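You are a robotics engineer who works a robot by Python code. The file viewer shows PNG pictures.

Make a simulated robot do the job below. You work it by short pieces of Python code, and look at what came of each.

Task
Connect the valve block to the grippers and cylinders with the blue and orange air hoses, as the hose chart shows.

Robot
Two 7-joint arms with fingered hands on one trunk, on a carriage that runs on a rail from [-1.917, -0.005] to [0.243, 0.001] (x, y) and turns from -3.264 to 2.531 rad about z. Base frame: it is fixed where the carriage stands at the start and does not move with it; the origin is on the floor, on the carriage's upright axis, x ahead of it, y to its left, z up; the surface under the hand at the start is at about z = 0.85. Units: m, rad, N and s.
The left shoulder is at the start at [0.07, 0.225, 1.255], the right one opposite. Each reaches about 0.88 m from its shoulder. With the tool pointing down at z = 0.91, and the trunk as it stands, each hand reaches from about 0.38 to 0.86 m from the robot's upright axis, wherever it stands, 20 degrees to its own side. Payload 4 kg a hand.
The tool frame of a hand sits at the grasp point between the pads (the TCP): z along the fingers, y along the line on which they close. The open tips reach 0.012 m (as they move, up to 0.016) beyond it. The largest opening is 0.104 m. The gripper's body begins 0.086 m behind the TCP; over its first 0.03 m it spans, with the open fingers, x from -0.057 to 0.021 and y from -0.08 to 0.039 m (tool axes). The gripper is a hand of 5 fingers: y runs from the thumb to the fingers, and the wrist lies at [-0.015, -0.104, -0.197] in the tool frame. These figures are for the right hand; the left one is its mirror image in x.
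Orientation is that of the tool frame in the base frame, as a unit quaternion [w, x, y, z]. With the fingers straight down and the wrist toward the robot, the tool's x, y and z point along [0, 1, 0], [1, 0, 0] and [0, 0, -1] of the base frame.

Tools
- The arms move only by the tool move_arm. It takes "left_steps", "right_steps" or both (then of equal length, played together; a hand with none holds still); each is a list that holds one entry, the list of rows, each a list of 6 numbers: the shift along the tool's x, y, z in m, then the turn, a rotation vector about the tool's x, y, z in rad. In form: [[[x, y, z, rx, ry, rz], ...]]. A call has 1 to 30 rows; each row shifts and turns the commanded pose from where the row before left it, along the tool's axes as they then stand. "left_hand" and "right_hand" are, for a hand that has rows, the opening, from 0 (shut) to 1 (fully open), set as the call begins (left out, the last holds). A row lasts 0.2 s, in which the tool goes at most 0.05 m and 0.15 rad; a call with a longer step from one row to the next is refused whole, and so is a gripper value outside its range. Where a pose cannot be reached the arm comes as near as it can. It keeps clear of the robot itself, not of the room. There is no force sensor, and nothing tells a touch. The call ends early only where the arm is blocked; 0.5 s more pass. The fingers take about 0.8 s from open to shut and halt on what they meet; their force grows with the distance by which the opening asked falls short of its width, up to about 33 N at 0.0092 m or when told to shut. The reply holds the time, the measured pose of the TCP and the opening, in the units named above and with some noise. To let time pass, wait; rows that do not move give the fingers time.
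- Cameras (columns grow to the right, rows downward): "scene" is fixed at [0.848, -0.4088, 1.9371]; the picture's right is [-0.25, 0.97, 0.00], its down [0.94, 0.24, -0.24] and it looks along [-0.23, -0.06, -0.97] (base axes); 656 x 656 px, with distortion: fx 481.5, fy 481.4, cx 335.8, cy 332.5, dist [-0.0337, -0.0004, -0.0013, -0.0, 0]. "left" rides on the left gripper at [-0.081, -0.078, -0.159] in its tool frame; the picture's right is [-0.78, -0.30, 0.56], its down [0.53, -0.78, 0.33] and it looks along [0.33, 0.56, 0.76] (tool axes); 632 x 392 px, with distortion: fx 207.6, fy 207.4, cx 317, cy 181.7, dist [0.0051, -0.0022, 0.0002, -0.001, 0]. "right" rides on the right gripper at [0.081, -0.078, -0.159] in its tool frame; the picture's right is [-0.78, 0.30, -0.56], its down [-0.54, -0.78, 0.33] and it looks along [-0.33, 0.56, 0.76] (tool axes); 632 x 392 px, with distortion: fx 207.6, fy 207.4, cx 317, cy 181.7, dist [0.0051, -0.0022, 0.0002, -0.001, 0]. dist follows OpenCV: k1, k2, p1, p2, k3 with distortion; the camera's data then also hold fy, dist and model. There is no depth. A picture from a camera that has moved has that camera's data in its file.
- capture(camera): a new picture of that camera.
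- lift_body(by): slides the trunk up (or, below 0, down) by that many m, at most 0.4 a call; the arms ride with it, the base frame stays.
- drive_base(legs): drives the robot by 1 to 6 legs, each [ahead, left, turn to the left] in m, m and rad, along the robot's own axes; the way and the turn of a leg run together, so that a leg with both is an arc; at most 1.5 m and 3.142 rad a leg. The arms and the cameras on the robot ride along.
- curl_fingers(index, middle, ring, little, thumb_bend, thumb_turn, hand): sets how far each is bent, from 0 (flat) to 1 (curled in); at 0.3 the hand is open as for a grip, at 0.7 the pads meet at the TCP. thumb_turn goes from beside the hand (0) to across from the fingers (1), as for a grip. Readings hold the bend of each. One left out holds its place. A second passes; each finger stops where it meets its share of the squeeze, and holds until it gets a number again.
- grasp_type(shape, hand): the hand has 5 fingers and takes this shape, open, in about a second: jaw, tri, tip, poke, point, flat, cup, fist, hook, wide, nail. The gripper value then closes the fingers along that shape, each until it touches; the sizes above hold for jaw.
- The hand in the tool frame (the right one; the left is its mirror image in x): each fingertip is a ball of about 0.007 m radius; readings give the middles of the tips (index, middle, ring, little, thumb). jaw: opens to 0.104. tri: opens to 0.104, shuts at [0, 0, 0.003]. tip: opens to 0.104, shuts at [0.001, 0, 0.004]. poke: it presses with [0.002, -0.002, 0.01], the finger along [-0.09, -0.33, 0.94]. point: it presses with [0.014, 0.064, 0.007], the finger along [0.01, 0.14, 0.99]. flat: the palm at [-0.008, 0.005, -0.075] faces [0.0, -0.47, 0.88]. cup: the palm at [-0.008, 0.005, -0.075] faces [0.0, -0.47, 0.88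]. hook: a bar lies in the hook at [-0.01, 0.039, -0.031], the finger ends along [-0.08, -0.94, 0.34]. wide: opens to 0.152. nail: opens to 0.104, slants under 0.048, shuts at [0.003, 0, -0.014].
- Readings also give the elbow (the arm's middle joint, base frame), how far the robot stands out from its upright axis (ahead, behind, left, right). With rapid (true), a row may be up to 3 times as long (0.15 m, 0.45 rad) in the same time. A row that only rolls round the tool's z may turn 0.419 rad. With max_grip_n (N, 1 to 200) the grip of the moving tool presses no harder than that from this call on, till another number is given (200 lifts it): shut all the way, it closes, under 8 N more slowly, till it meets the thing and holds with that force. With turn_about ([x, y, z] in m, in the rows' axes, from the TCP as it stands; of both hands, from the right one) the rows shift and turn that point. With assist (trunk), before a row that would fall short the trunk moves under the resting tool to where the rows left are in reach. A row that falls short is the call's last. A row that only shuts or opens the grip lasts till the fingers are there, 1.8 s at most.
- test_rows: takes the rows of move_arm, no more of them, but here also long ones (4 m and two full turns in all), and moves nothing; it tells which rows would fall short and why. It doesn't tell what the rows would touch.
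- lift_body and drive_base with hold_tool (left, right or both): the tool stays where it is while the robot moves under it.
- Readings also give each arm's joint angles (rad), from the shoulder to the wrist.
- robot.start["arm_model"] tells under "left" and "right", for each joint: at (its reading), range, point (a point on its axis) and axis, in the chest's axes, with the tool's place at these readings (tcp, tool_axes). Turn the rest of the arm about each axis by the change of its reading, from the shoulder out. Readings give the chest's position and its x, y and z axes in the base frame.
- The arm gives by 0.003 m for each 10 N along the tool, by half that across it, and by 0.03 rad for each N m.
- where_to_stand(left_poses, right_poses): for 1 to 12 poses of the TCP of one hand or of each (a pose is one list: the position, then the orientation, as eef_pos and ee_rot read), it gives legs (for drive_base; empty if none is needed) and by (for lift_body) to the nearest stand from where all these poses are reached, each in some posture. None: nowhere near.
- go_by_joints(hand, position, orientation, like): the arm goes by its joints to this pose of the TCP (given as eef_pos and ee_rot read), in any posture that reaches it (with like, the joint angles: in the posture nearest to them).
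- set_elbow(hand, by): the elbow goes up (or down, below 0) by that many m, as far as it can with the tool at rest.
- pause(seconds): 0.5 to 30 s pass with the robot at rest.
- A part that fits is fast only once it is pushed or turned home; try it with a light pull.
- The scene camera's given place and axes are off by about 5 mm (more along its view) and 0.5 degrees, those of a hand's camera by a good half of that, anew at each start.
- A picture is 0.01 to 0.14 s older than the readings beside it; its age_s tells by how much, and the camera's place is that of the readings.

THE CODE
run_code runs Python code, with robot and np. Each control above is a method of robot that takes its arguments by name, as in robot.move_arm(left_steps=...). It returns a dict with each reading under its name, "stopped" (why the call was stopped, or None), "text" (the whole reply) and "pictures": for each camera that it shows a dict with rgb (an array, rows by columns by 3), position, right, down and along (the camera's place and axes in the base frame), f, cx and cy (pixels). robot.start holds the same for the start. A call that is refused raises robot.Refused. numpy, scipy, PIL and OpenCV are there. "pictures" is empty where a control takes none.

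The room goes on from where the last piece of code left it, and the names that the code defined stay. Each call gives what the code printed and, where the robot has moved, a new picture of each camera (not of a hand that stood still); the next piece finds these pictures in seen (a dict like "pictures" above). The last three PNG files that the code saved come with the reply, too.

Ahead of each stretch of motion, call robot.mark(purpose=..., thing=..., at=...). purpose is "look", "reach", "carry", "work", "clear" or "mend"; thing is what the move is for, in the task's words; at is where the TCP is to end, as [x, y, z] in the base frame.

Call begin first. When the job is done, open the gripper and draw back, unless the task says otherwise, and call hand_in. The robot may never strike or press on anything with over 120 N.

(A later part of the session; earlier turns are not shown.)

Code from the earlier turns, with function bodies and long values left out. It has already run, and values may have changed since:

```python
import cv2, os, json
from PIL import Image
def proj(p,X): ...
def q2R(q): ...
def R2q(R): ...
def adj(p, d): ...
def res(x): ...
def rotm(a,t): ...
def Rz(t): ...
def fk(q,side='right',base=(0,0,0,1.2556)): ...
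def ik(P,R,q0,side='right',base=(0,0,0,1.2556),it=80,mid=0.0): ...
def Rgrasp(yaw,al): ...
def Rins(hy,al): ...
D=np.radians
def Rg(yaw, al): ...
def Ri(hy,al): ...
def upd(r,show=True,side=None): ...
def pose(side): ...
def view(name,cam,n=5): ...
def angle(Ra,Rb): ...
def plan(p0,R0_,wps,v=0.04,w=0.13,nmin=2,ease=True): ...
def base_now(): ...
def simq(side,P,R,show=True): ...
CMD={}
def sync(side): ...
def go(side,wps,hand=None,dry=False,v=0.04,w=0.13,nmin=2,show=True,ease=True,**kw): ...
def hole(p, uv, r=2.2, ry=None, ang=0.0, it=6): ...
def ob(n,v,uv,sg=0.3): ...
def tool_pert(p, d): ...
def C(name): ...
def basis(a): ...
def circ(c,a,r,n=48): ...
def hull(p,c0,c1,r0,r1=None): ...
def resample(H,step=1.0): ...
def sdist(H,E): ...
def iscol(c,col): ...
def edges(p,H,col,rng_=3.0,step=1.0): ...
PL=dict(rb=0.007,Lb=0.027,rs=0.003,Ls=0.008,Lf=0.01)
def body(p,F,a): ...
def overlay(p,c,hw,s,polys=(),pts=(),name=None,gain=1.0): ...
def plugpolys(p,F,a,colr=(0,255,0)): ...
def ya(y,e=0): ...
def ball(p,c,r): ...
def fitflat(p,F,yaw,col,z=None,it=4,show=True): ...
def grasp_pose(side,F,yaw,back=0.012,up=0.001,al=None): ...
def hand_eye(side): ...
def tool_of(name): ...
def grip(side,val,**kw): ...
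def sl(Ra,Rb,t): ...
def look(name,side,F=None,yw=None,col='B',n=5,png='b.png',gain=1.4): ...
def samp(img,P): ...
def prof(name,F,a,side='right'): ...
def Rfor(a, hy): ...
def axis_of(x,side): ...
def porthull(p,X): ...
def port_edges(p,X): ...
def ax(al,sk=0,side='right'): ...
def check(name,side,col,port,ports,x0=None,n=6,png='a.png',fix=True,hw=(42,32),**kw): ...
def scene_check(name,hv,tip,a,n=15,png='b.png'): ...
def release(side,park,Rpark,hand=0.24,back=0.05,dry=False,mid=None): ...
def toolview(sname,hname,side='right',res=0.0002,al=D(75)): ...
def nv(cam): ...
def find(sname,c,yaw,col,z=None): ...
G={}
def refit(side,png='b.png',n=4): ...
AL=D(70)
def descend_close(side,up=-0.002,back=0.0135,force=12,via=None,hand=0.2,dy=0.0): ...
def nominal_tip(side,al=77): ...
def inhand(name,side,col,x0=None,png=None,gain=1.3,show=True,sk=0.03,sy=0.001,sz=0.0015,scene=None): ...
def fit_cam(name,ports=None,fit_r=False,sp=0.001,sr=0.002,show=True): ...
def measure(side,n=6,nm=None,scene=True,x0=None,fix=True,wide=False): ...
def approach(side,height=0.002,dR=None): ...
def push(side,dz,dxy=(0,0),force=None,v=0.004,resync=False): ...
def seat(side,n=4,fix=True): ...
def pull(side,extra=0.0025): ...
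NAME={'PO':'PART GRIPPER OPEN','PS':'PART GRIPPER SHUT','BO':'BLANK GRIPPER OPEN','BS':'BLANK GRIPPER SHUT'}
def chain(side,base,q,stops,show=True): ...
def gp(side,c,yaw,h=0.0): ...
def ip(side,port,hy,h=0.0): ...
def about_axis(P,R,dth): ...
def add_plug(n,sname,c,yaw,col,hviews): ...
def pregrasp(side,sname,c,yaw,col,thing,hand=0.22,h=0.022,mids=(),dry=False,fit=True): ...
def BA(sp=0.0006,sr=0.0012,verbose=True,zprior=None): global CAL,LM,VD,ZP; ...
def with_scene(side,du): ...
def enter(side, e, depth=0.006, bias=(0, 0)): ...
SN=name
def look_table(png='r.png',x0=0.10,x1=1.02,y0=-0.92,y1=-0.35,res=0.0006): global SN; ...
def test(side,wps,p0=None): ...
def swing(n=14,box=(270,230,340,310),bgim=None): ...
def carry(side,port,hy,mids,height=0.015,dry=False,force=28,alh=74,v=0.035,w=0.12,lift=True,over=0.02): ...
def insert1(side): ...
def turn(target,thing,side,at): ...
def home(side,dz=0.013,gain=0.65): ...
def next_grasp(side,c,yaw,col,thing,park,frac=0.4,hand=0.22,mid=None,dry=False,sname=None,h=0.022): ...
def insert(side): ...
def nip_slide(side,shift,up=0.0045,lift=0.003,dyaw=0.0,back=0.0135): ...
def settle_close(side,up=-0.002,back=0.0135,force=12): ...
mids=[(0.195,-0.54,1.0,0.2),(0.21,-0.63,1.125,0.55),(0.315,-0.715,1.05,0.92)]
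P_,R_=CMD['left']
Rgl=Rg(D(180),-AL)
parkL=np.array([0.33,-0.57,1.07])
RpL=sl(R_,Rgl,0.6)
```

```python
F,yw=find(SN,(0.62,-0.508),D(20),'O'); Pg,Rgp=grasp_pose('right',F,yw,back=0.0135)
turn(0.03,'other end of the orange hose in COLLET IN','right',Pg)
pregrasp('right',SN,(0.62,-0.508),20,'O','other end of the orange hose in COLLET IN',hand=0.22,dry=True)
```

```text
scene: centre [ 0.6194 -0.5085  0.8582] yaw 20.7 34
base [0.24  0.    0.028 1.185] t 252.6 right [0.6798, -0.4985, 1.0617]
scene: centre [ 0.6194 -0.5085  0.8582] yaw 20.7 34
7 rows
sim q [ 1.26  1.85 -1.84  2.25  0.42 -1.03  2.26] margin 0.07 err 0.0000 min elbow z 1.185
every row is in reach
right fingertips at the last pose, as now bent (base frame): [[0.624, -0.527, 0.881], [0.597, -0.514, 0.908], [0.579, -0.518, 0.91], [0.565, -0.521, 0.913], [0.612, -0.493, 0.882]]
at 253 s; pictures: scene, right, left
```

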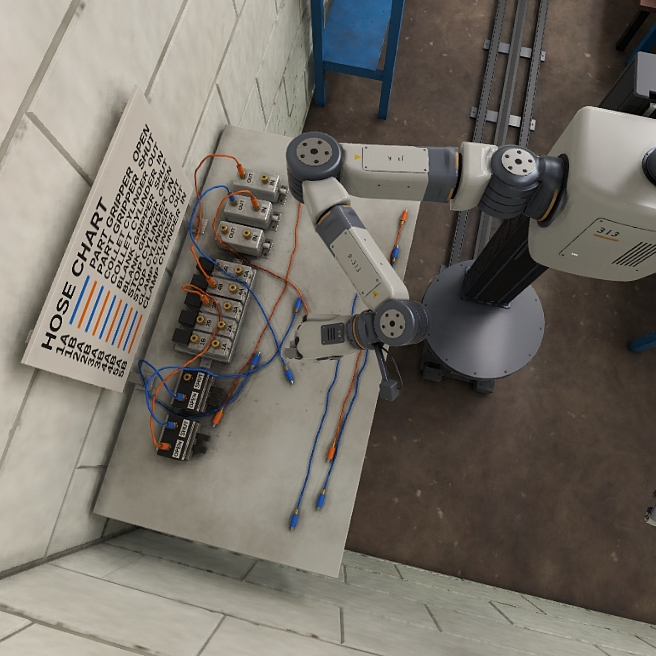

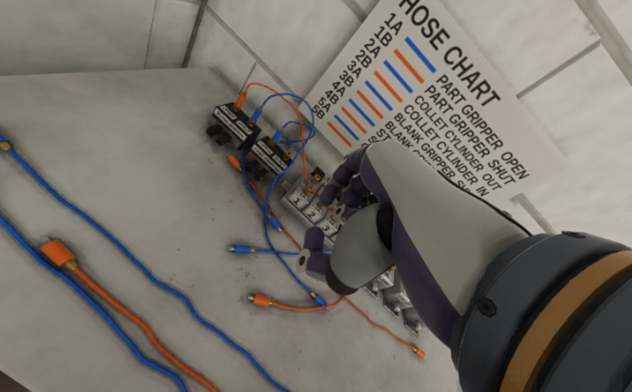

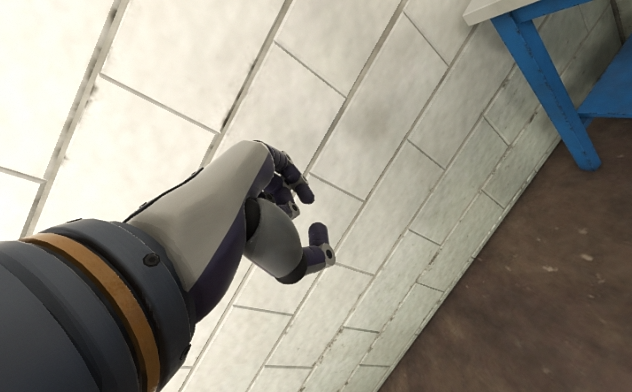

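```python
def close_if_ok(side,c0):
    c=G['F']-PL['Lb']/2*ya(G['yaw'])
    if np.linalg.norm(c[:2]-np.array(c0))>0.006: print('plug not where expected',c); return
    Image.open('b.png').resize((500,500)).save('c.png'); descend_close(side); Image.open('b.png').resize((500,500)).save('b.png')
pregrasp('right',SN,(0.62,-0.508),20,'O','other end of the orange hose in COLLET IN',hand=0.22)
close_if_ok('right',(0.6194,-0.5085))
```

```text
scene: centre [ 0.6194 -0.5085  0.8582] yaw 20.7 34
right t 254.5 pos [ 0.6222 -0.5086  0.8655] err mm [ 0.9  0.2 -1.6] rot err [ 0.0062 -0.0035  0.0006] gap 0.0224 elbow [0.2429, -0.5547, 1.1829] q [1.49, 1.87, -2.02, 2.25, 0.43, -1.05, 2.18]
tool [ 0.6208 -0.5072  0.8662] vs cmd mm [-0.5  1.6 -0.9] rot [ 0.0056 -0.0006 -0.0012] tips [[0.6245, -0.5247, 0.8798], [0.6118, -0.4899, 0.8807]]
F [ 0.6316 -0.5022  0.8582] yaw 21.9 centre in tool [-3.6 -0.5  7.3]
right t 256.0 pos [ 0.623  -0.5078  0.8432] err mm [ 1.3 -0.5  1.1] rot err [-0.0052 -0.002  -0.0037] gap 0.0225 elbow [0.2527, -0.5564, 1.1804] q [1.48, 1.84, -2.09, 2.22, 0.36, -1.01, 2.24]
t 258.0 gap 0.0086 tips [[0.0039, 0.0101, -0.0145], [0.0029, -0.0131, -0.0155]] pos [0.6212, -0.5092, 0.8431]
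tool [ 0.6204 -0.5088  0.8433] vs cmd mm [-1.3 -1.5  1.1] rot [-0.0038 -0.0014 -0.0059] tips [[0.6229, -0.5187, 0.8583], [0.6132, -0.4976, 0.8588]]
F [ 0.6303 -0.5022  0.8582] yaw 24.2 centre in tool [  4.1  -2.  -14.4]
at 258 s; pictures: scene, right, c.png, b.png
```

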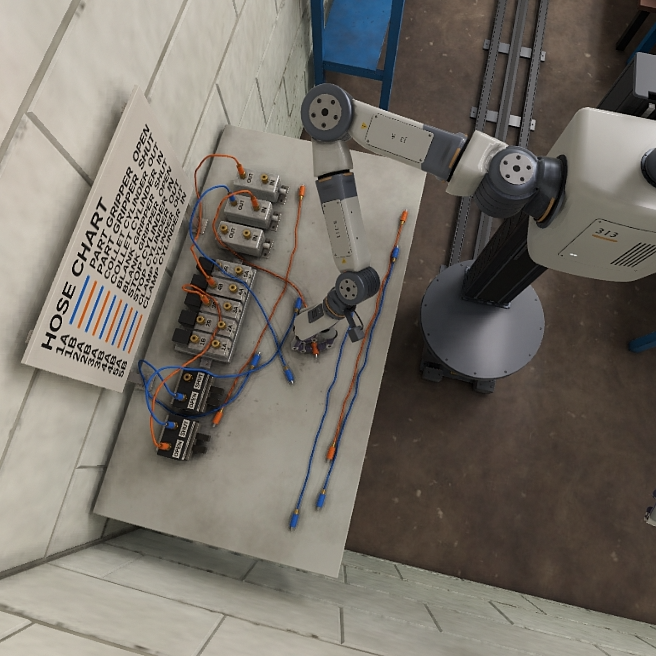

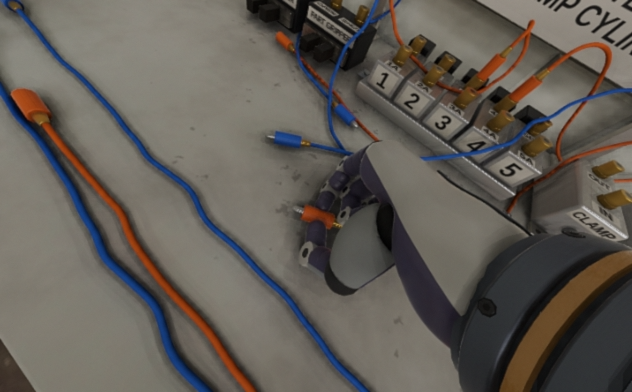

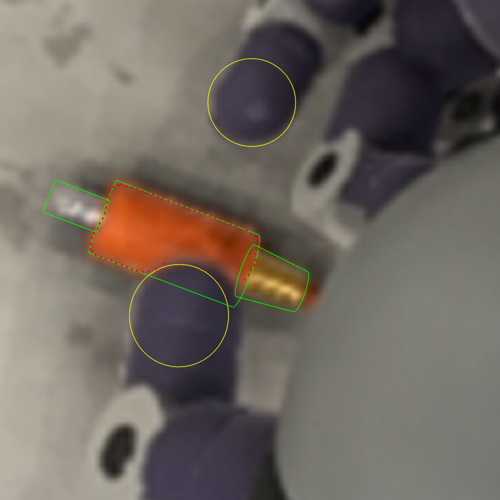

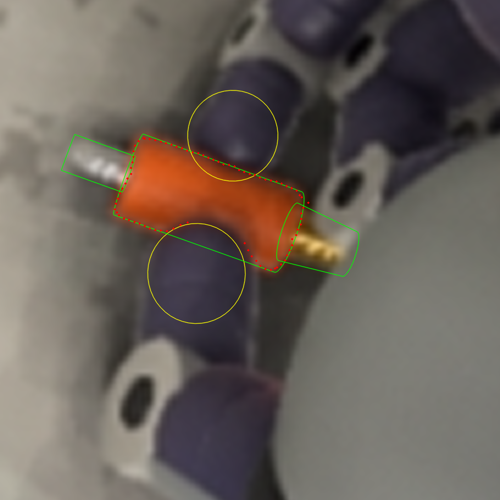

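```python
mids=[(0.615,-0.56,1.05,0.2),(0.60,-0.67,1.26,0.62),(0.60,-0.80,1.28,1.0),(0.615,-0.818,1.13,1.0),(0.623,-0.80,1.03,1.0)]
carry('right','2B',-103,mids,dry=True)
```

```text
sim q [ 0.8   1.73 -1.41  1.73 -0.02 -1.11  0.74] margin 0.20 err 0.0000 min elbow z 1.185
29 rows: every row is in reach
at 258 s; pictures: scene
```

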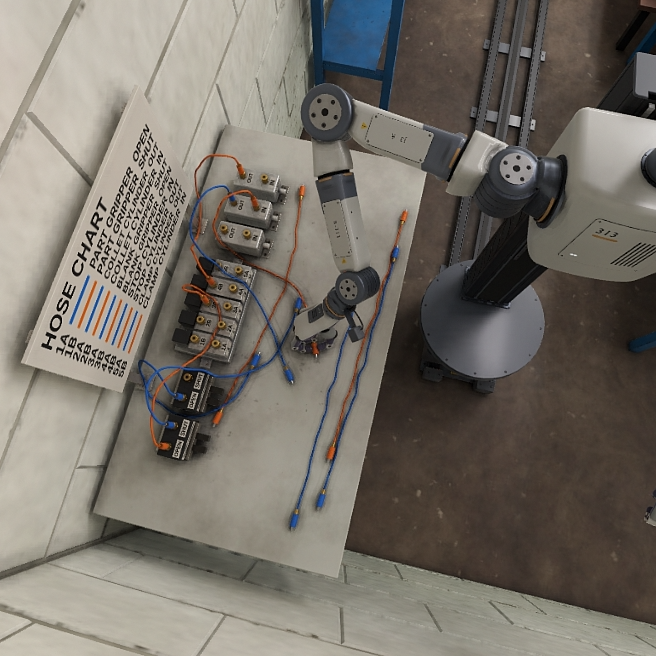

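```python
def rectv(p,y,x0=0.33,x1=0.85,z0=0.94,z1=1.30,res=0.001):
    xs=np.arange(x1,x0,-res); zs=np.arange(z1,z0,-res); X,Z=np.meshgrid(xs,zs)
    P3=np.stack([X,np.full_like(X,y),Z],-1); uv=proj(p,P3).astype(np.float32)
    im=cv2.remap(p['rgb'],uv[...,0],uv[...,1],cv2.INTER_CUBIC); im[((P3-p['position'])@p['along'])<0.03]=0; return im
A=rectv(C(SN),-0.865); B=rectv(C('L109'),-0.865); Cc=rectv(C('L124'),-0.865)
g=lambda im:cv2.cvtColor(im,cv2.COLOR_RGB2GRAY)
Image.fromarray(np.vstack([np.hstack([A,B]),np.hstack([np.dstack([g(A),g(B),g(B)]),np.dstack([g(A),g(Cc),g(Cc)])])])).save('a.png')
```

```text
at 258 s; pictures: a.png
```

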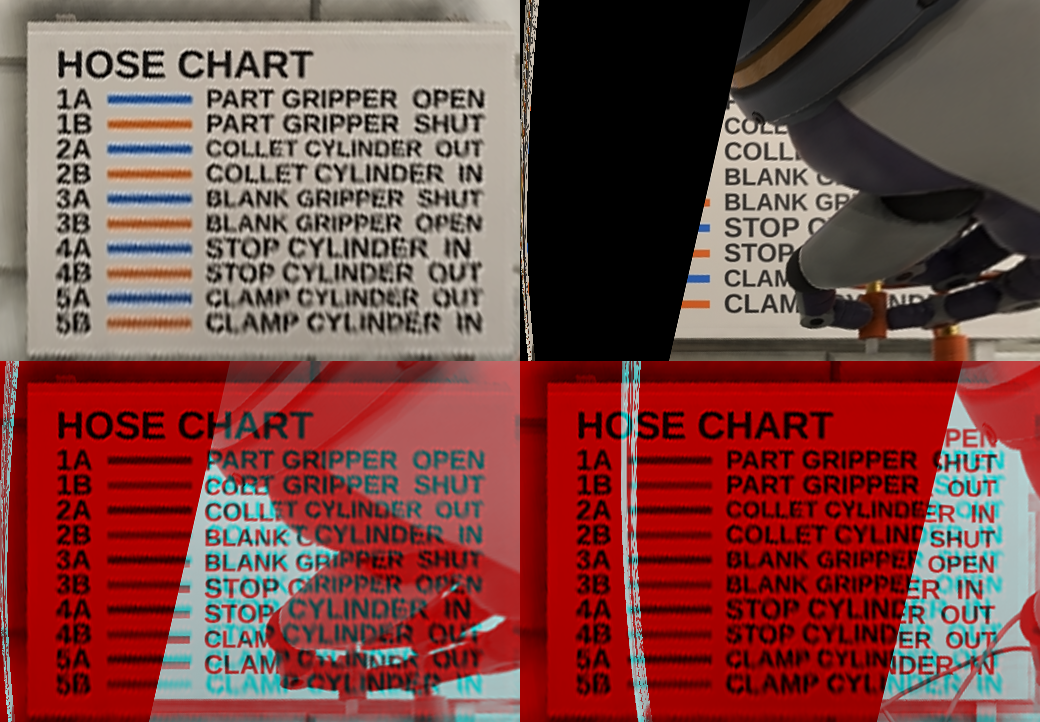

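```python
mids=[(0.615,-0.56,1.05,0.2),(0.60,-0.67,1.26,0.62),(0.60,-0.795,1.28,1.0),(0.615,-0.812,1.13,1.0),(0.623,-0.80,1.03,1.0)]
robot.mark(purpose='carry',thing='orange hose from COLLET IN to 2B',at=ip('right','2B',-103,0.015)[0].round(3).tolist())
carry('right','2B',-103,mids)
e=measure('right',wide=True); look_table()
```

```text
right t 265.1 pos [ 0.6259 -0.7809  0.9604] err mm [ 0.  -2.5  2.8] rot err [-0.0073  0.0034 -0.0004] gap 0.0061 elbow [0.2888, -0.5632, 1.1893] q [1.31, 1.74, -1.83, 1.74, -0.05, -1.11, 0.64]
R117 cam fix [-0.1  1.  -0.2  0.7  0.8  0.7] bias 0.12 {'4B': (32, 0.15), '4A': (83, 0.32), '3A': (40, 0.74), '2B': (32, 0.24), '2A': (37, 0.2), '1B': (39, 0.14), '1A': (52, 0.24), 'PS': (22, 0.16), 'PO': (20, 0.13), 'BS': (18, 0.07)}
R117 centre [  4.4  -1.5 -12. ] alpha 73.6 skew -0.8 bias -0.35 tip [25.7 -1.8 -5.7] tips [[5.0, 9.4, -14.1], [4.3, -12.8, -15.5]] axis [-0.018 -0.013 -1.   ] cost 12
tool vs cmd [-1.9 -0.4  3.9] | tip - port [-2.7 -2.5 17.5] lateral -3.2 depth 1.8 gap 0.0061
at 265 s; pictures: scene, right, a.png, r.png
```

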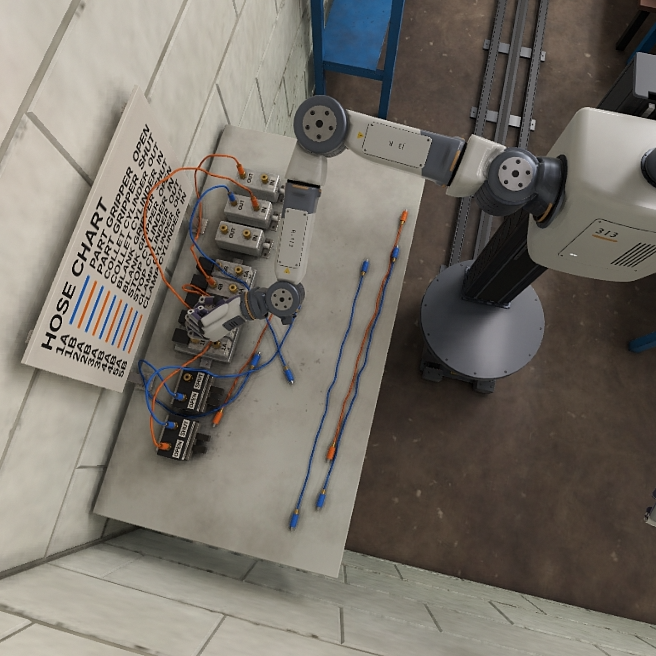

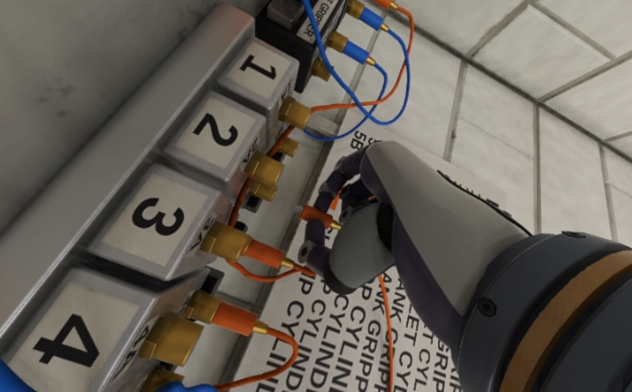

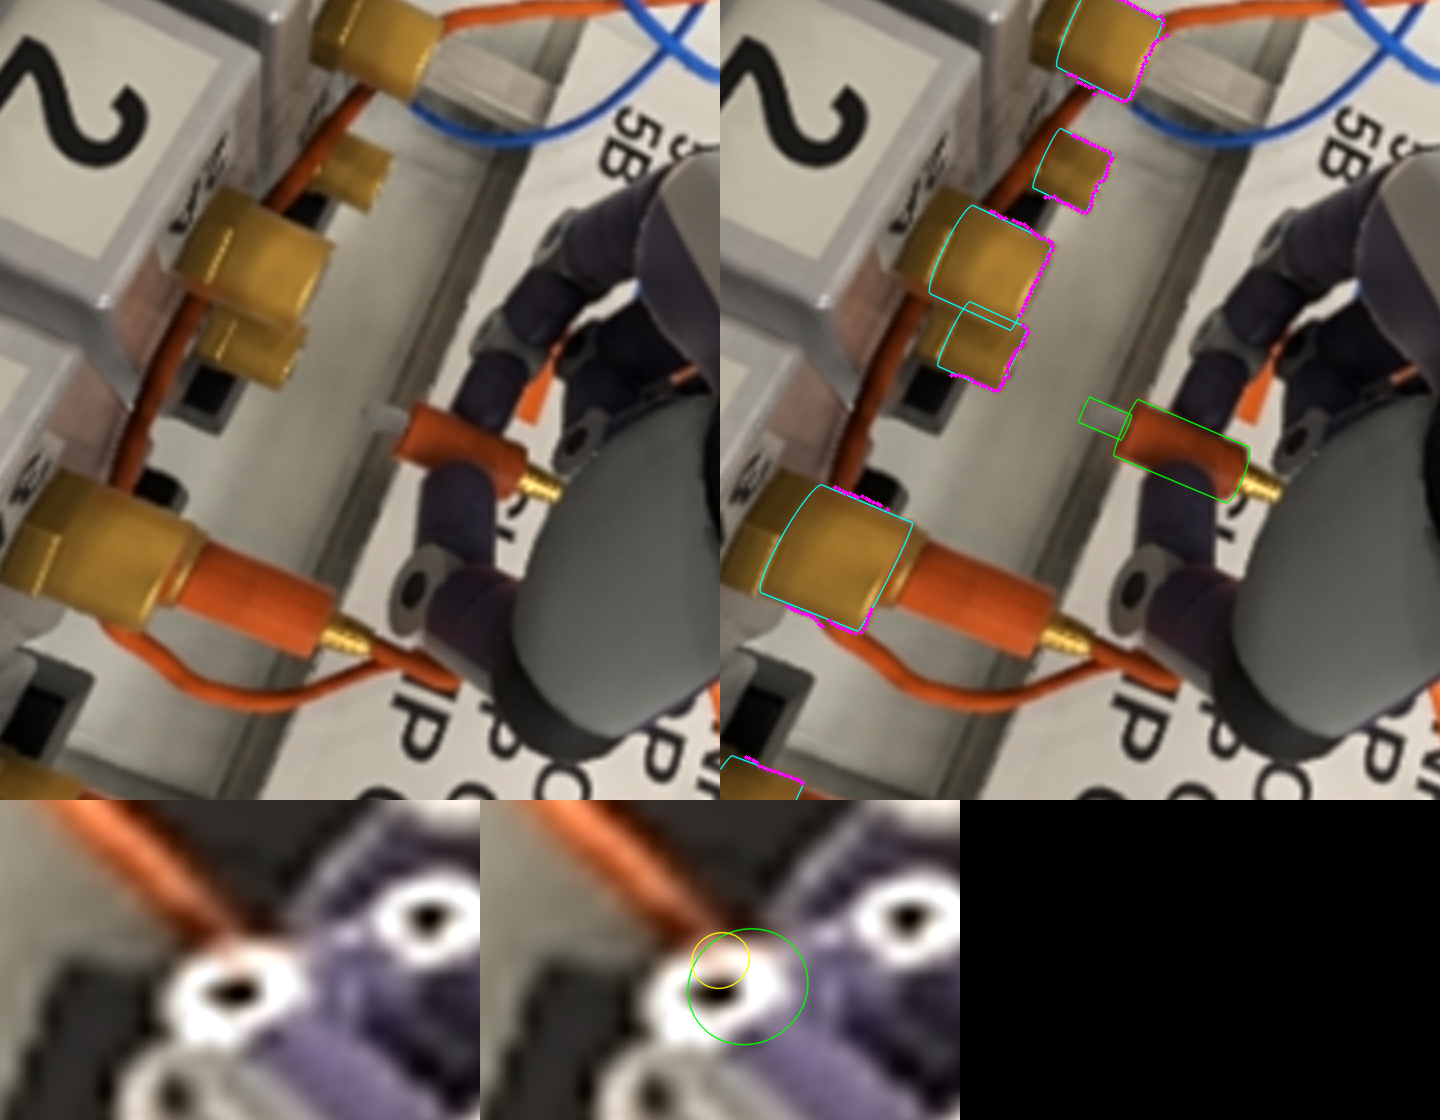

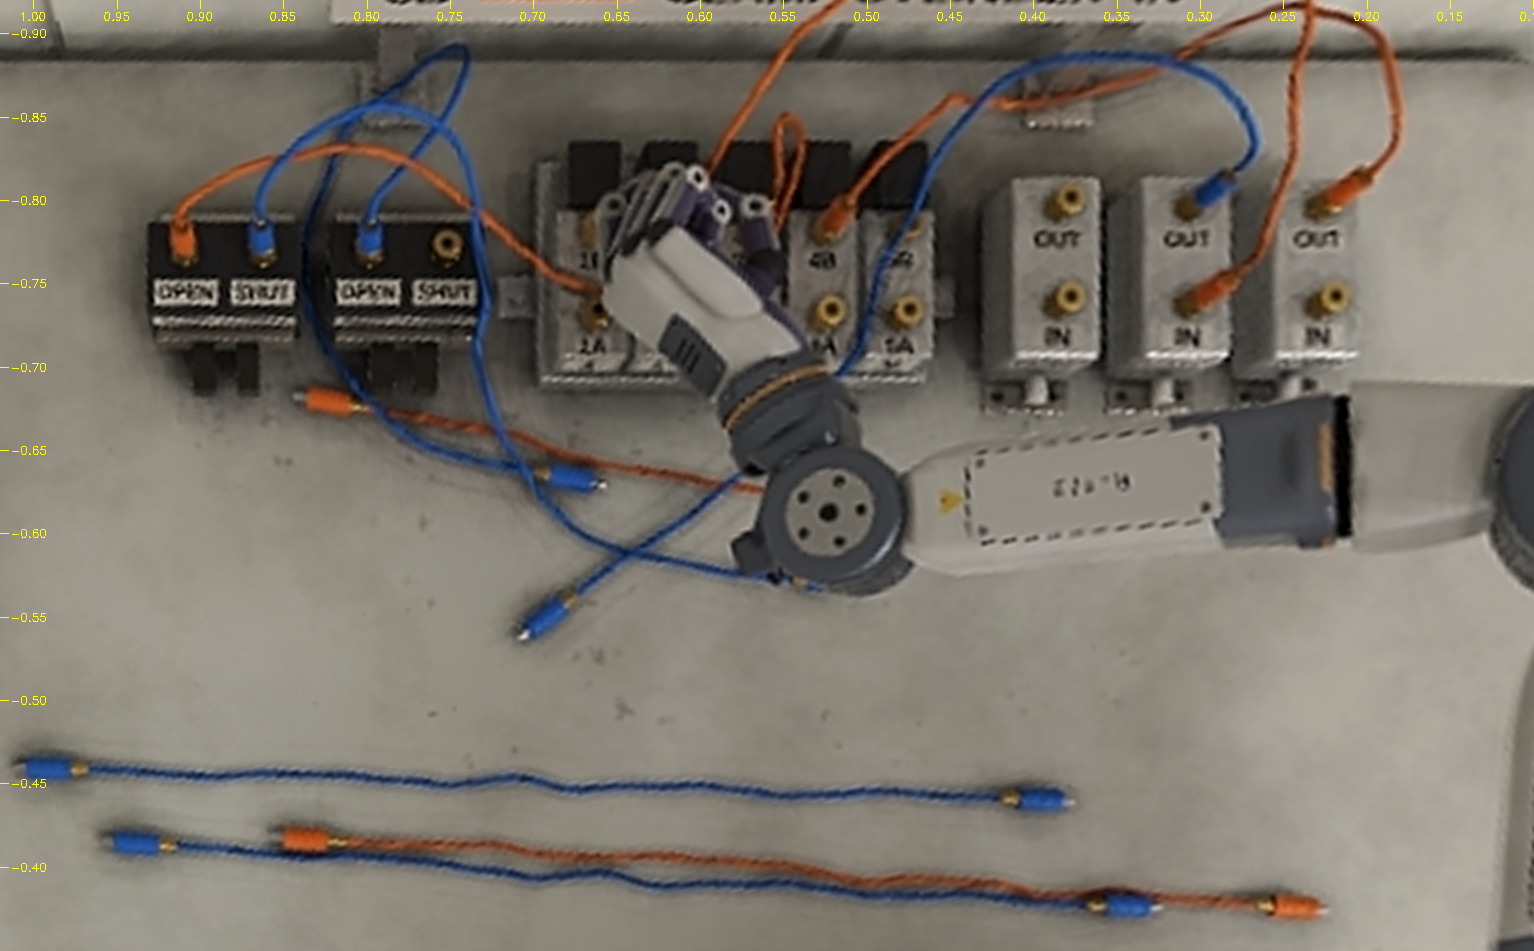

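```python
ok=insert('right')
```

```text
right t 266.2 pos [ 0.6302 -0.7787  0.9454] err mm [ 3.5 -2.5 -1.1] rot err [0.0016 0.0006 0.0001] gap 0.0061 elbow [0.2996, -0.5622, 1.1842] q [1.28, 1.7, -1.86, 1.7, -0.07, -1.12, 0.7]
R118 cam fix [-0.4  0.8 -2.7 -0.9  0.7  0.6] bias 0.04 {'4B': (32, 0.22), '4A': (90, 0.17), '3A': (50, 0.28), '2B': (25, 0.28), '2A': (44, 0.09), '1B': (38, 0.22), '1A': (52, 0.23), 'PS': (24, 0.18), 'PO': (19, 0.13), 'BS': (16, 0.06)}
R118 centre [  4.6  -1.8 -12.3] alpha 75.8 skew -3.5 bias -0.38 tip [26.1 -3.1 -6.9] tips [[5.0, 9.4, -14.1], [3.8, -12.9, -15.1]] axis [-0.056  0.036 -0.998] cost 15
tool vs cmd [ 1.2 -1.2 -2.2] | tip - port [0.1 0.4 0.3] lateral 0.2 depth -0.3 gap 0.0061
check
not entered
at 266 s; pictures: scene, right, a.png
```

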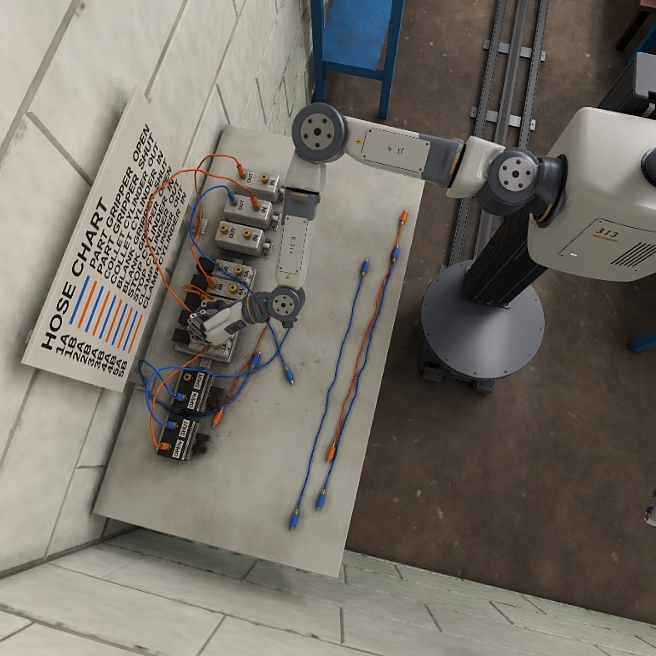

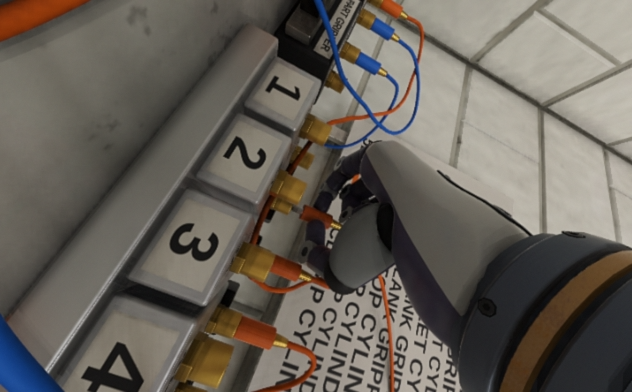

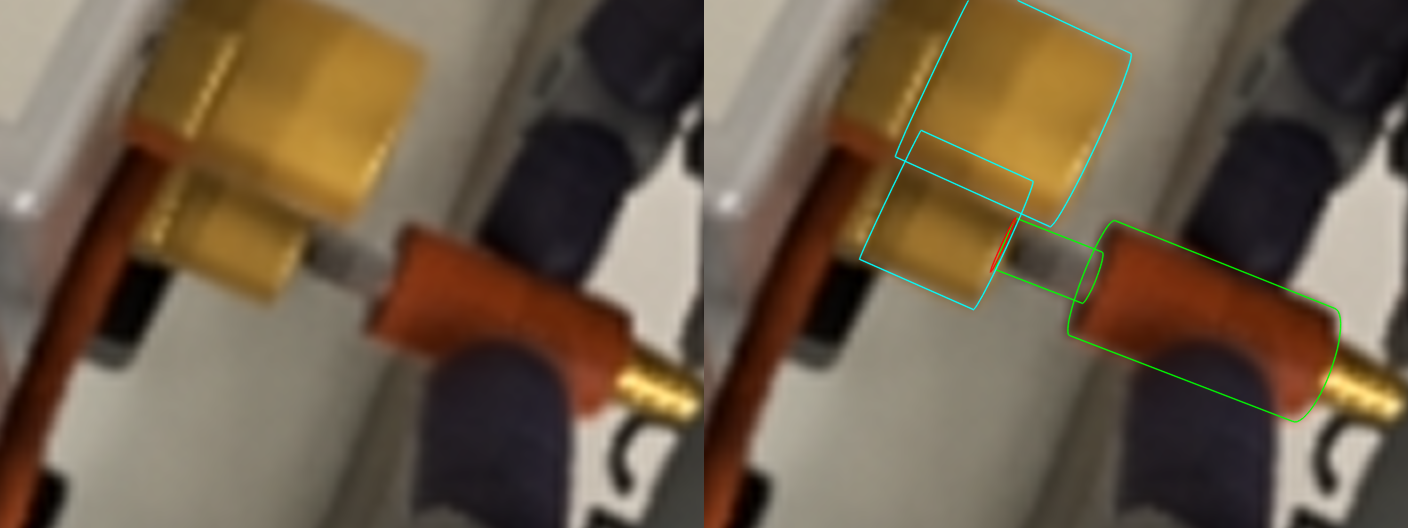

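```python
e=enter('right',np.array([0.0001,0.0004,0.0003]))
if e[2]<-0.0014:
    Image.open('a.png').save('b.png'); ok=home('right')
def insert1(side):
    port=G['port']
    robot.mark(purpose='work',thing='push the %s plug into %s'%('blue' if G['col']=='B' else 'orange',NAME.get(port,port)),at=(CMD[side][0]-[0,0,0.028]).round(3).tolist())
    approach(side,0.003); e=measure(side,x0=G['x'],scene=False)
    if np.linalg.norm(e[:2])>(0.003 if e[2]>0.0006 else 0.001) or not(-0.001<e[2]<0.006): print('check'); return e
    Image.open('a.png').save('b.png')
    return enter(side,e)
```

```text
R119 cam fix [-1.5  0.6 -1.4 -0.6  1.1 -0.4] bias -0.00 {'4B': (32, 0.12), '4A': (88, 0.14), '3A': (54, 0.29), '2B': (25, 0.24), '2A': (43, 0.18), '1B': (33, 0.15), '1A': (51, 0.22), 'PS': (24, 0.11), 'PO': (17, 0.1), 'BS': (16, 0.1)}
R119 centre [  4.2  -1.5 -13.1] alpha 78.0 skew -2.0 bias -0.42 tip [26.  -2.3 -8.5] tips [[3.9, 9.1, -14.5], [4.5, -11.9, -15.6]] axis [-0.021  0.066 -0.998] cost 12
tool vs cmd [-0.7  0.7  2.7] | tip - port [-0.5  2.6 -2.8] lateral 0.1 depth -2.6 gap 0.0056
R120 gap at port mm 0.3, side -0.1, lean 0.8 deg tool vs cmd [-0.8  0.3  7.6] gap 0.0049
R121 gap at port mm 0.2, side -0.1, lean 0.2 deg tool vs cmd [-0.4 -0.1 -1.3] gap 0.0045
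holds
at 269 s; pictures: scene, right, b.png, a.png
```

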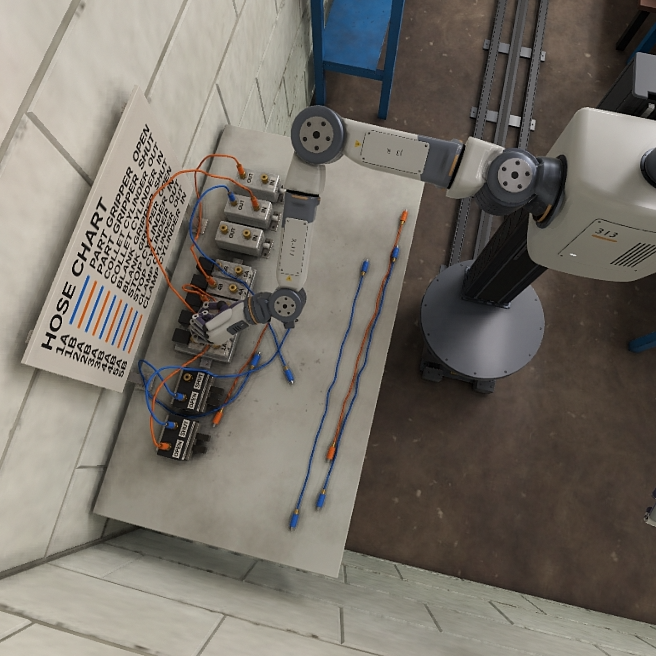

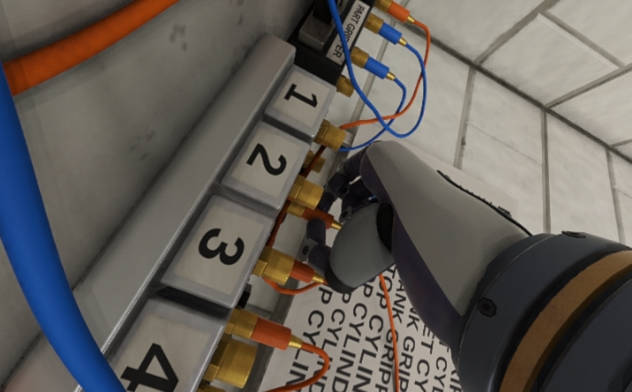

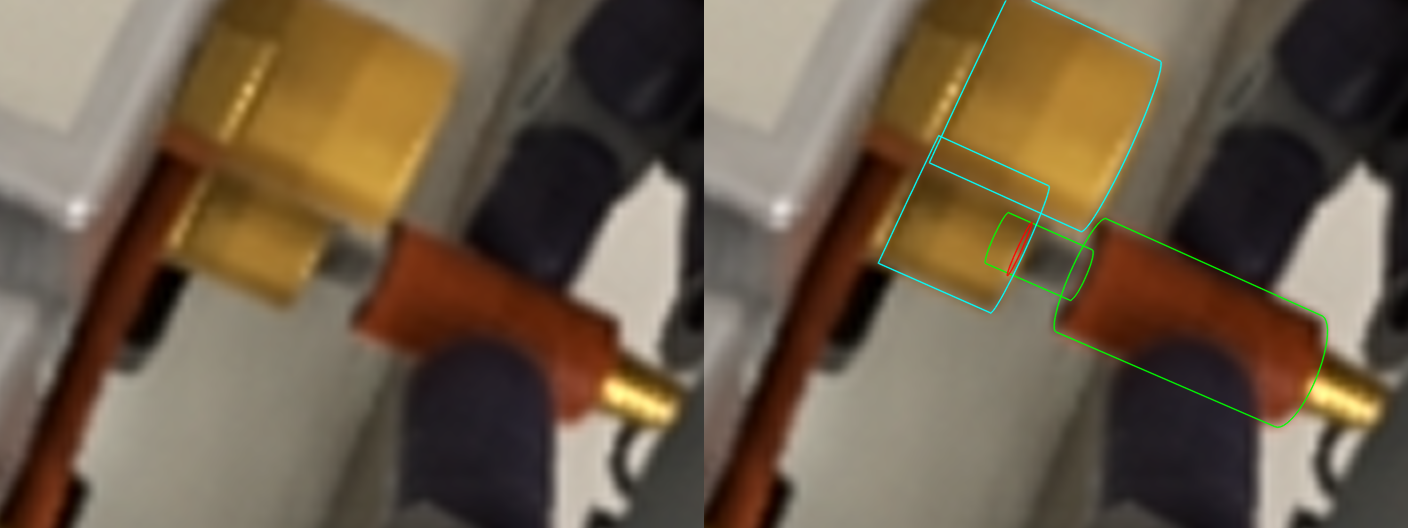

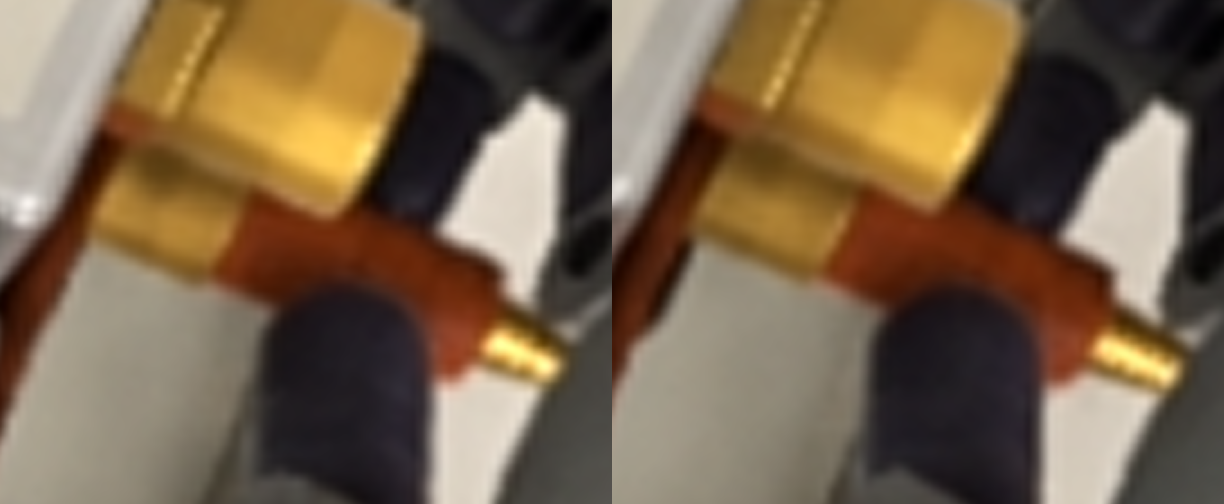

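```python
th='other end of the blue hose in COLLET OUT'
next_grasp('right',(0.692,-0.551),40,'B',th,(0.655,-0.65,1.0),frac=0.3,dry=True)
next_grasp('right',(0.692,-0.551),40,'B',th,(0.655,-0.65,1.0),frac=0.3)
Image.open('b.png').resize((600,600)).save('b.png')
```

```text
scene: centre [ 0.6928 -0.549   0.8582] yaw 38.7 34
sim q [ 1.08  1.73 -1.65  1.9   0.58 -0.6   1.88] margin 0.47 err 0.0000 min elbow z 1.186
17 rows: every row is in reach
scene: centre [ 0.6928 -0.549   0.8582] yaw 38.7 34
right t 272.1 [0.6546, -0.6515, 1.0011] elbow [0.2935, -0.5635, 1.1854] q [ 1.44  1.73 -1.61  2.03  0.42 -1.4   0.71]
right t 275.0 pos [ 0.6938 -0.549   0.8702] err mm [-1.  -0.2  3.1] rot err [ 0.0009 -0.0043 -0.0019] gap 0.0232 elbow [0.2735, -0.5627, 1.1758] q [1.53, 1.78, -1.96, 1.93, 0.71, -0.7, 1.67]
tool [ 0.6926 -0.5477  0.8716] vs cmd mm [-2.2  1.1  4.4] rot [ 0.0018 -0.005  -0.0018] tips [[0.7025, -0.5645, 0.8853], [0.6781, -0.534, 0.8866]]
F [ 0.7023 -0.5408  0.8582] yaw 37.0 centre in tool [-5.5  0.2 12.3]
at 275 s; pictures: scene, right, b.png
```

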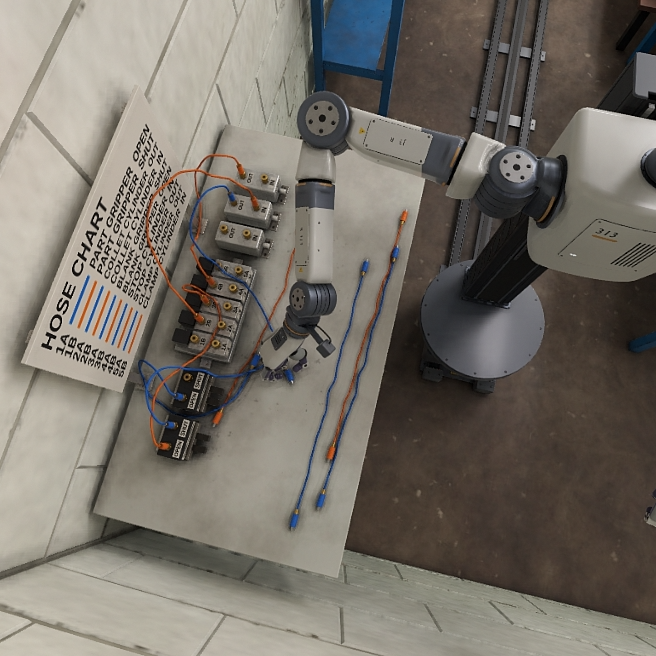

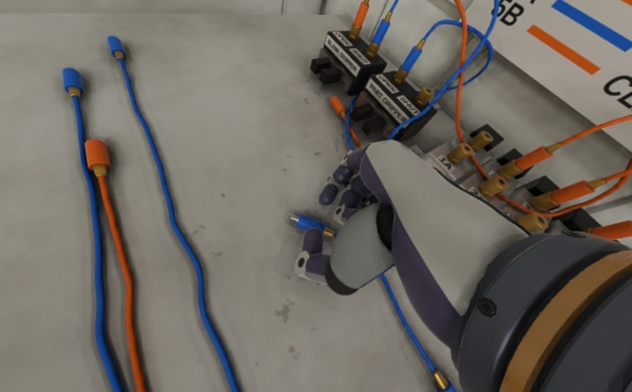

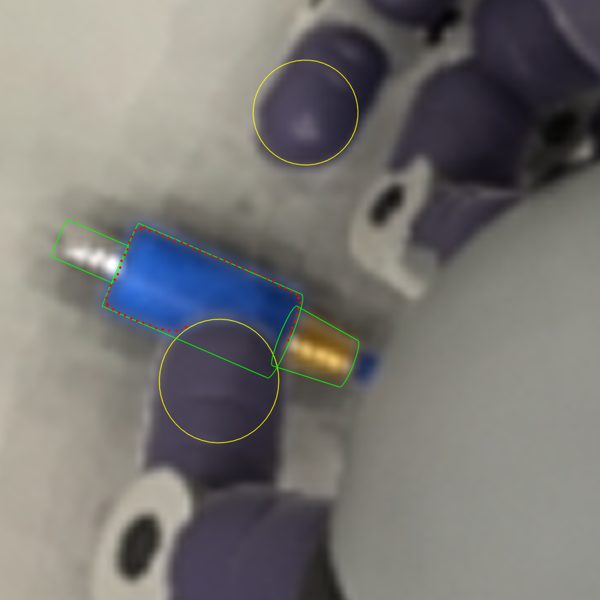

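```python
r=robot.capture(camera='right'); print({k:r[k] for k in r if 'eef' in k or k=='t'})
refit('right')
descend_close('right'); Image.open('b.png').resize((600,600)).save('b.png')
mids=[(0.68,-0.58,1.04,0.2),(0.62,-0.68,1.24,0.62),(0.59,-0.785,1.26,1.0),(0.61,-0.775,1.13,1.0),(0.624,-0.74,1.03,1.0)]
carry('right','2A',-97,mids,dry=True)
```

```text
{}
tool [ 0.6926 -0.5477  0.8716] vs cmd mm [-2.2  1.1  4.4] rot [ 0.0018 -0.005  -0.0018] tips [[0.7025, -0.5645, 0.8853], [0.6781, -0.534, 0.8866]]
F [ 0.7023 -0.5409  0.8582] yaw 36.7 centre in tool [-5.5  0.2 12.3]
right t 276.1 pos [ 0.6961 -0.5495  0.8425] err mm [ 2.1 -1.2  0.4] rot err [-0.0001  0.0014  0.0032] gap 0.0213 elbow [0.2911, -0.5619, 1.1749] q [1.51, 1.73, -2.02, 1.89, 0.61, -0.67, 1.82]
t 276.9 gap 0.0115 tips [[0.0041, 0.0103, -0.0147], [0.0035, -0.0136, -0.0153]] pos [0.6964, -0.5491, 0.8426]
tool [ 0.6963 -0.5497  0.8441] vs cmd mm [ 2.3 -1.5  1.9] rot [-0.002   0.0009  0.0053] tips [[0.7016, -0.5586, 0.8593], [0.6866, -0.54, 0.8596]]
F [ 0.7044 -0.5418  0.8582] yaw 36.6 centre in tool [  3.4  -1.5 -13.8]
sim q [ 1.05  1.78 -1.64  1.9  -0.11 -1.15  0.72] margin 0.35 err 0.0000 min elbow z 1.180
28 rows: every row is in reach
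at 277 s; pictures: scene, right, b.png
```

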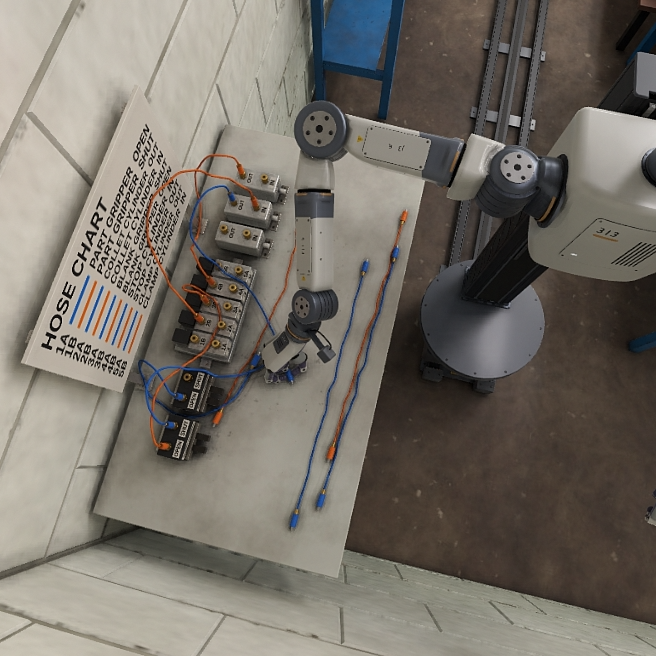

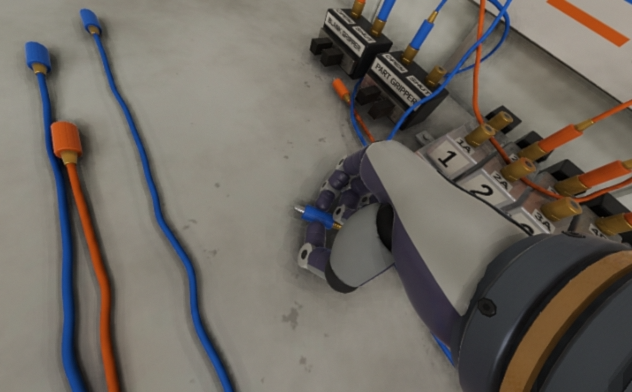

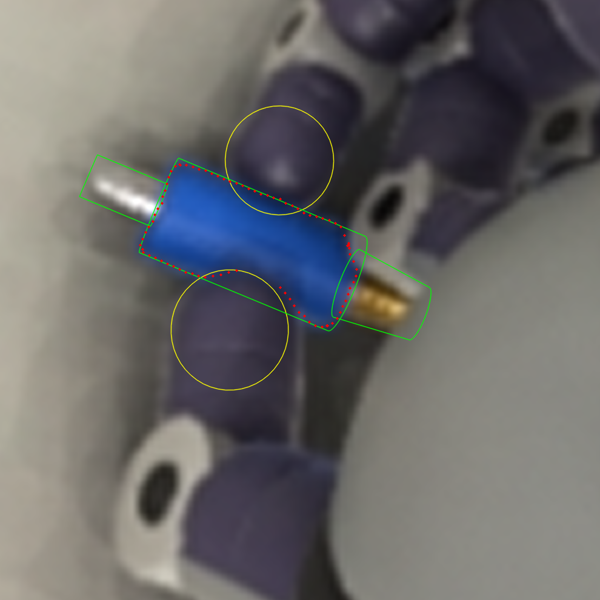

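```python
robot.mark(purpose='carry',thing='blue hose from COLLET OUT to 2A',at=ip('right','2A',-97,0.015)[0].round(3).tolist())
carry('right','2A',-97,mids)
e=measure('right',wide=True); look_table(y0=-1.0)
```

```text
right t 283.3 pos [ 0.6313 -0.7322  0.9553] err mm [ 3.6 -2.5 -2.7] rot err [-0.0009 -0.0005  0.0039] gap 0.007 elbow [0.2627, -0.5606, 1.1721] q [1.57, 1.8, -2.07, 1.88, -0.14, -1.13, 0.6]
R125 cam fix [-0.6  1.1 -2.3  0.2  0.9  1.8] bias -0.01 {'5B': (50, 0.3), '4B': (13, 0.1), '4A': (36, 0.27), '3A': (20, 0.38), '2B': (9, 0.1), '2A': (28, 0.19), '1B': (34, 0.19), '1A': (39, 0.31), 'PS': (11, 0.05), 'PO': (14, 0.08), 'BS': (13, 0.07), 'BO': (11, 0.11)}
R125 centre [  2.9  -1.2 -12.2] alpha 71.6 skew -0.8 bias -0.39 tip [24.  -1.5 -5.2] tips [[4.6, 8.6, -13.6], [3.5, -12.4, -15.4]] axis [-0.018 -0.04  -0.999] cost 10
tool vs cmd [ 2.4 -0.9 -2.5] | tip - port [ 2.1 -4.  13.2] lateral 0.8 depth 4.5 gap 0.007
at 283 s; pictures: scene, right, a.png, r.png
```

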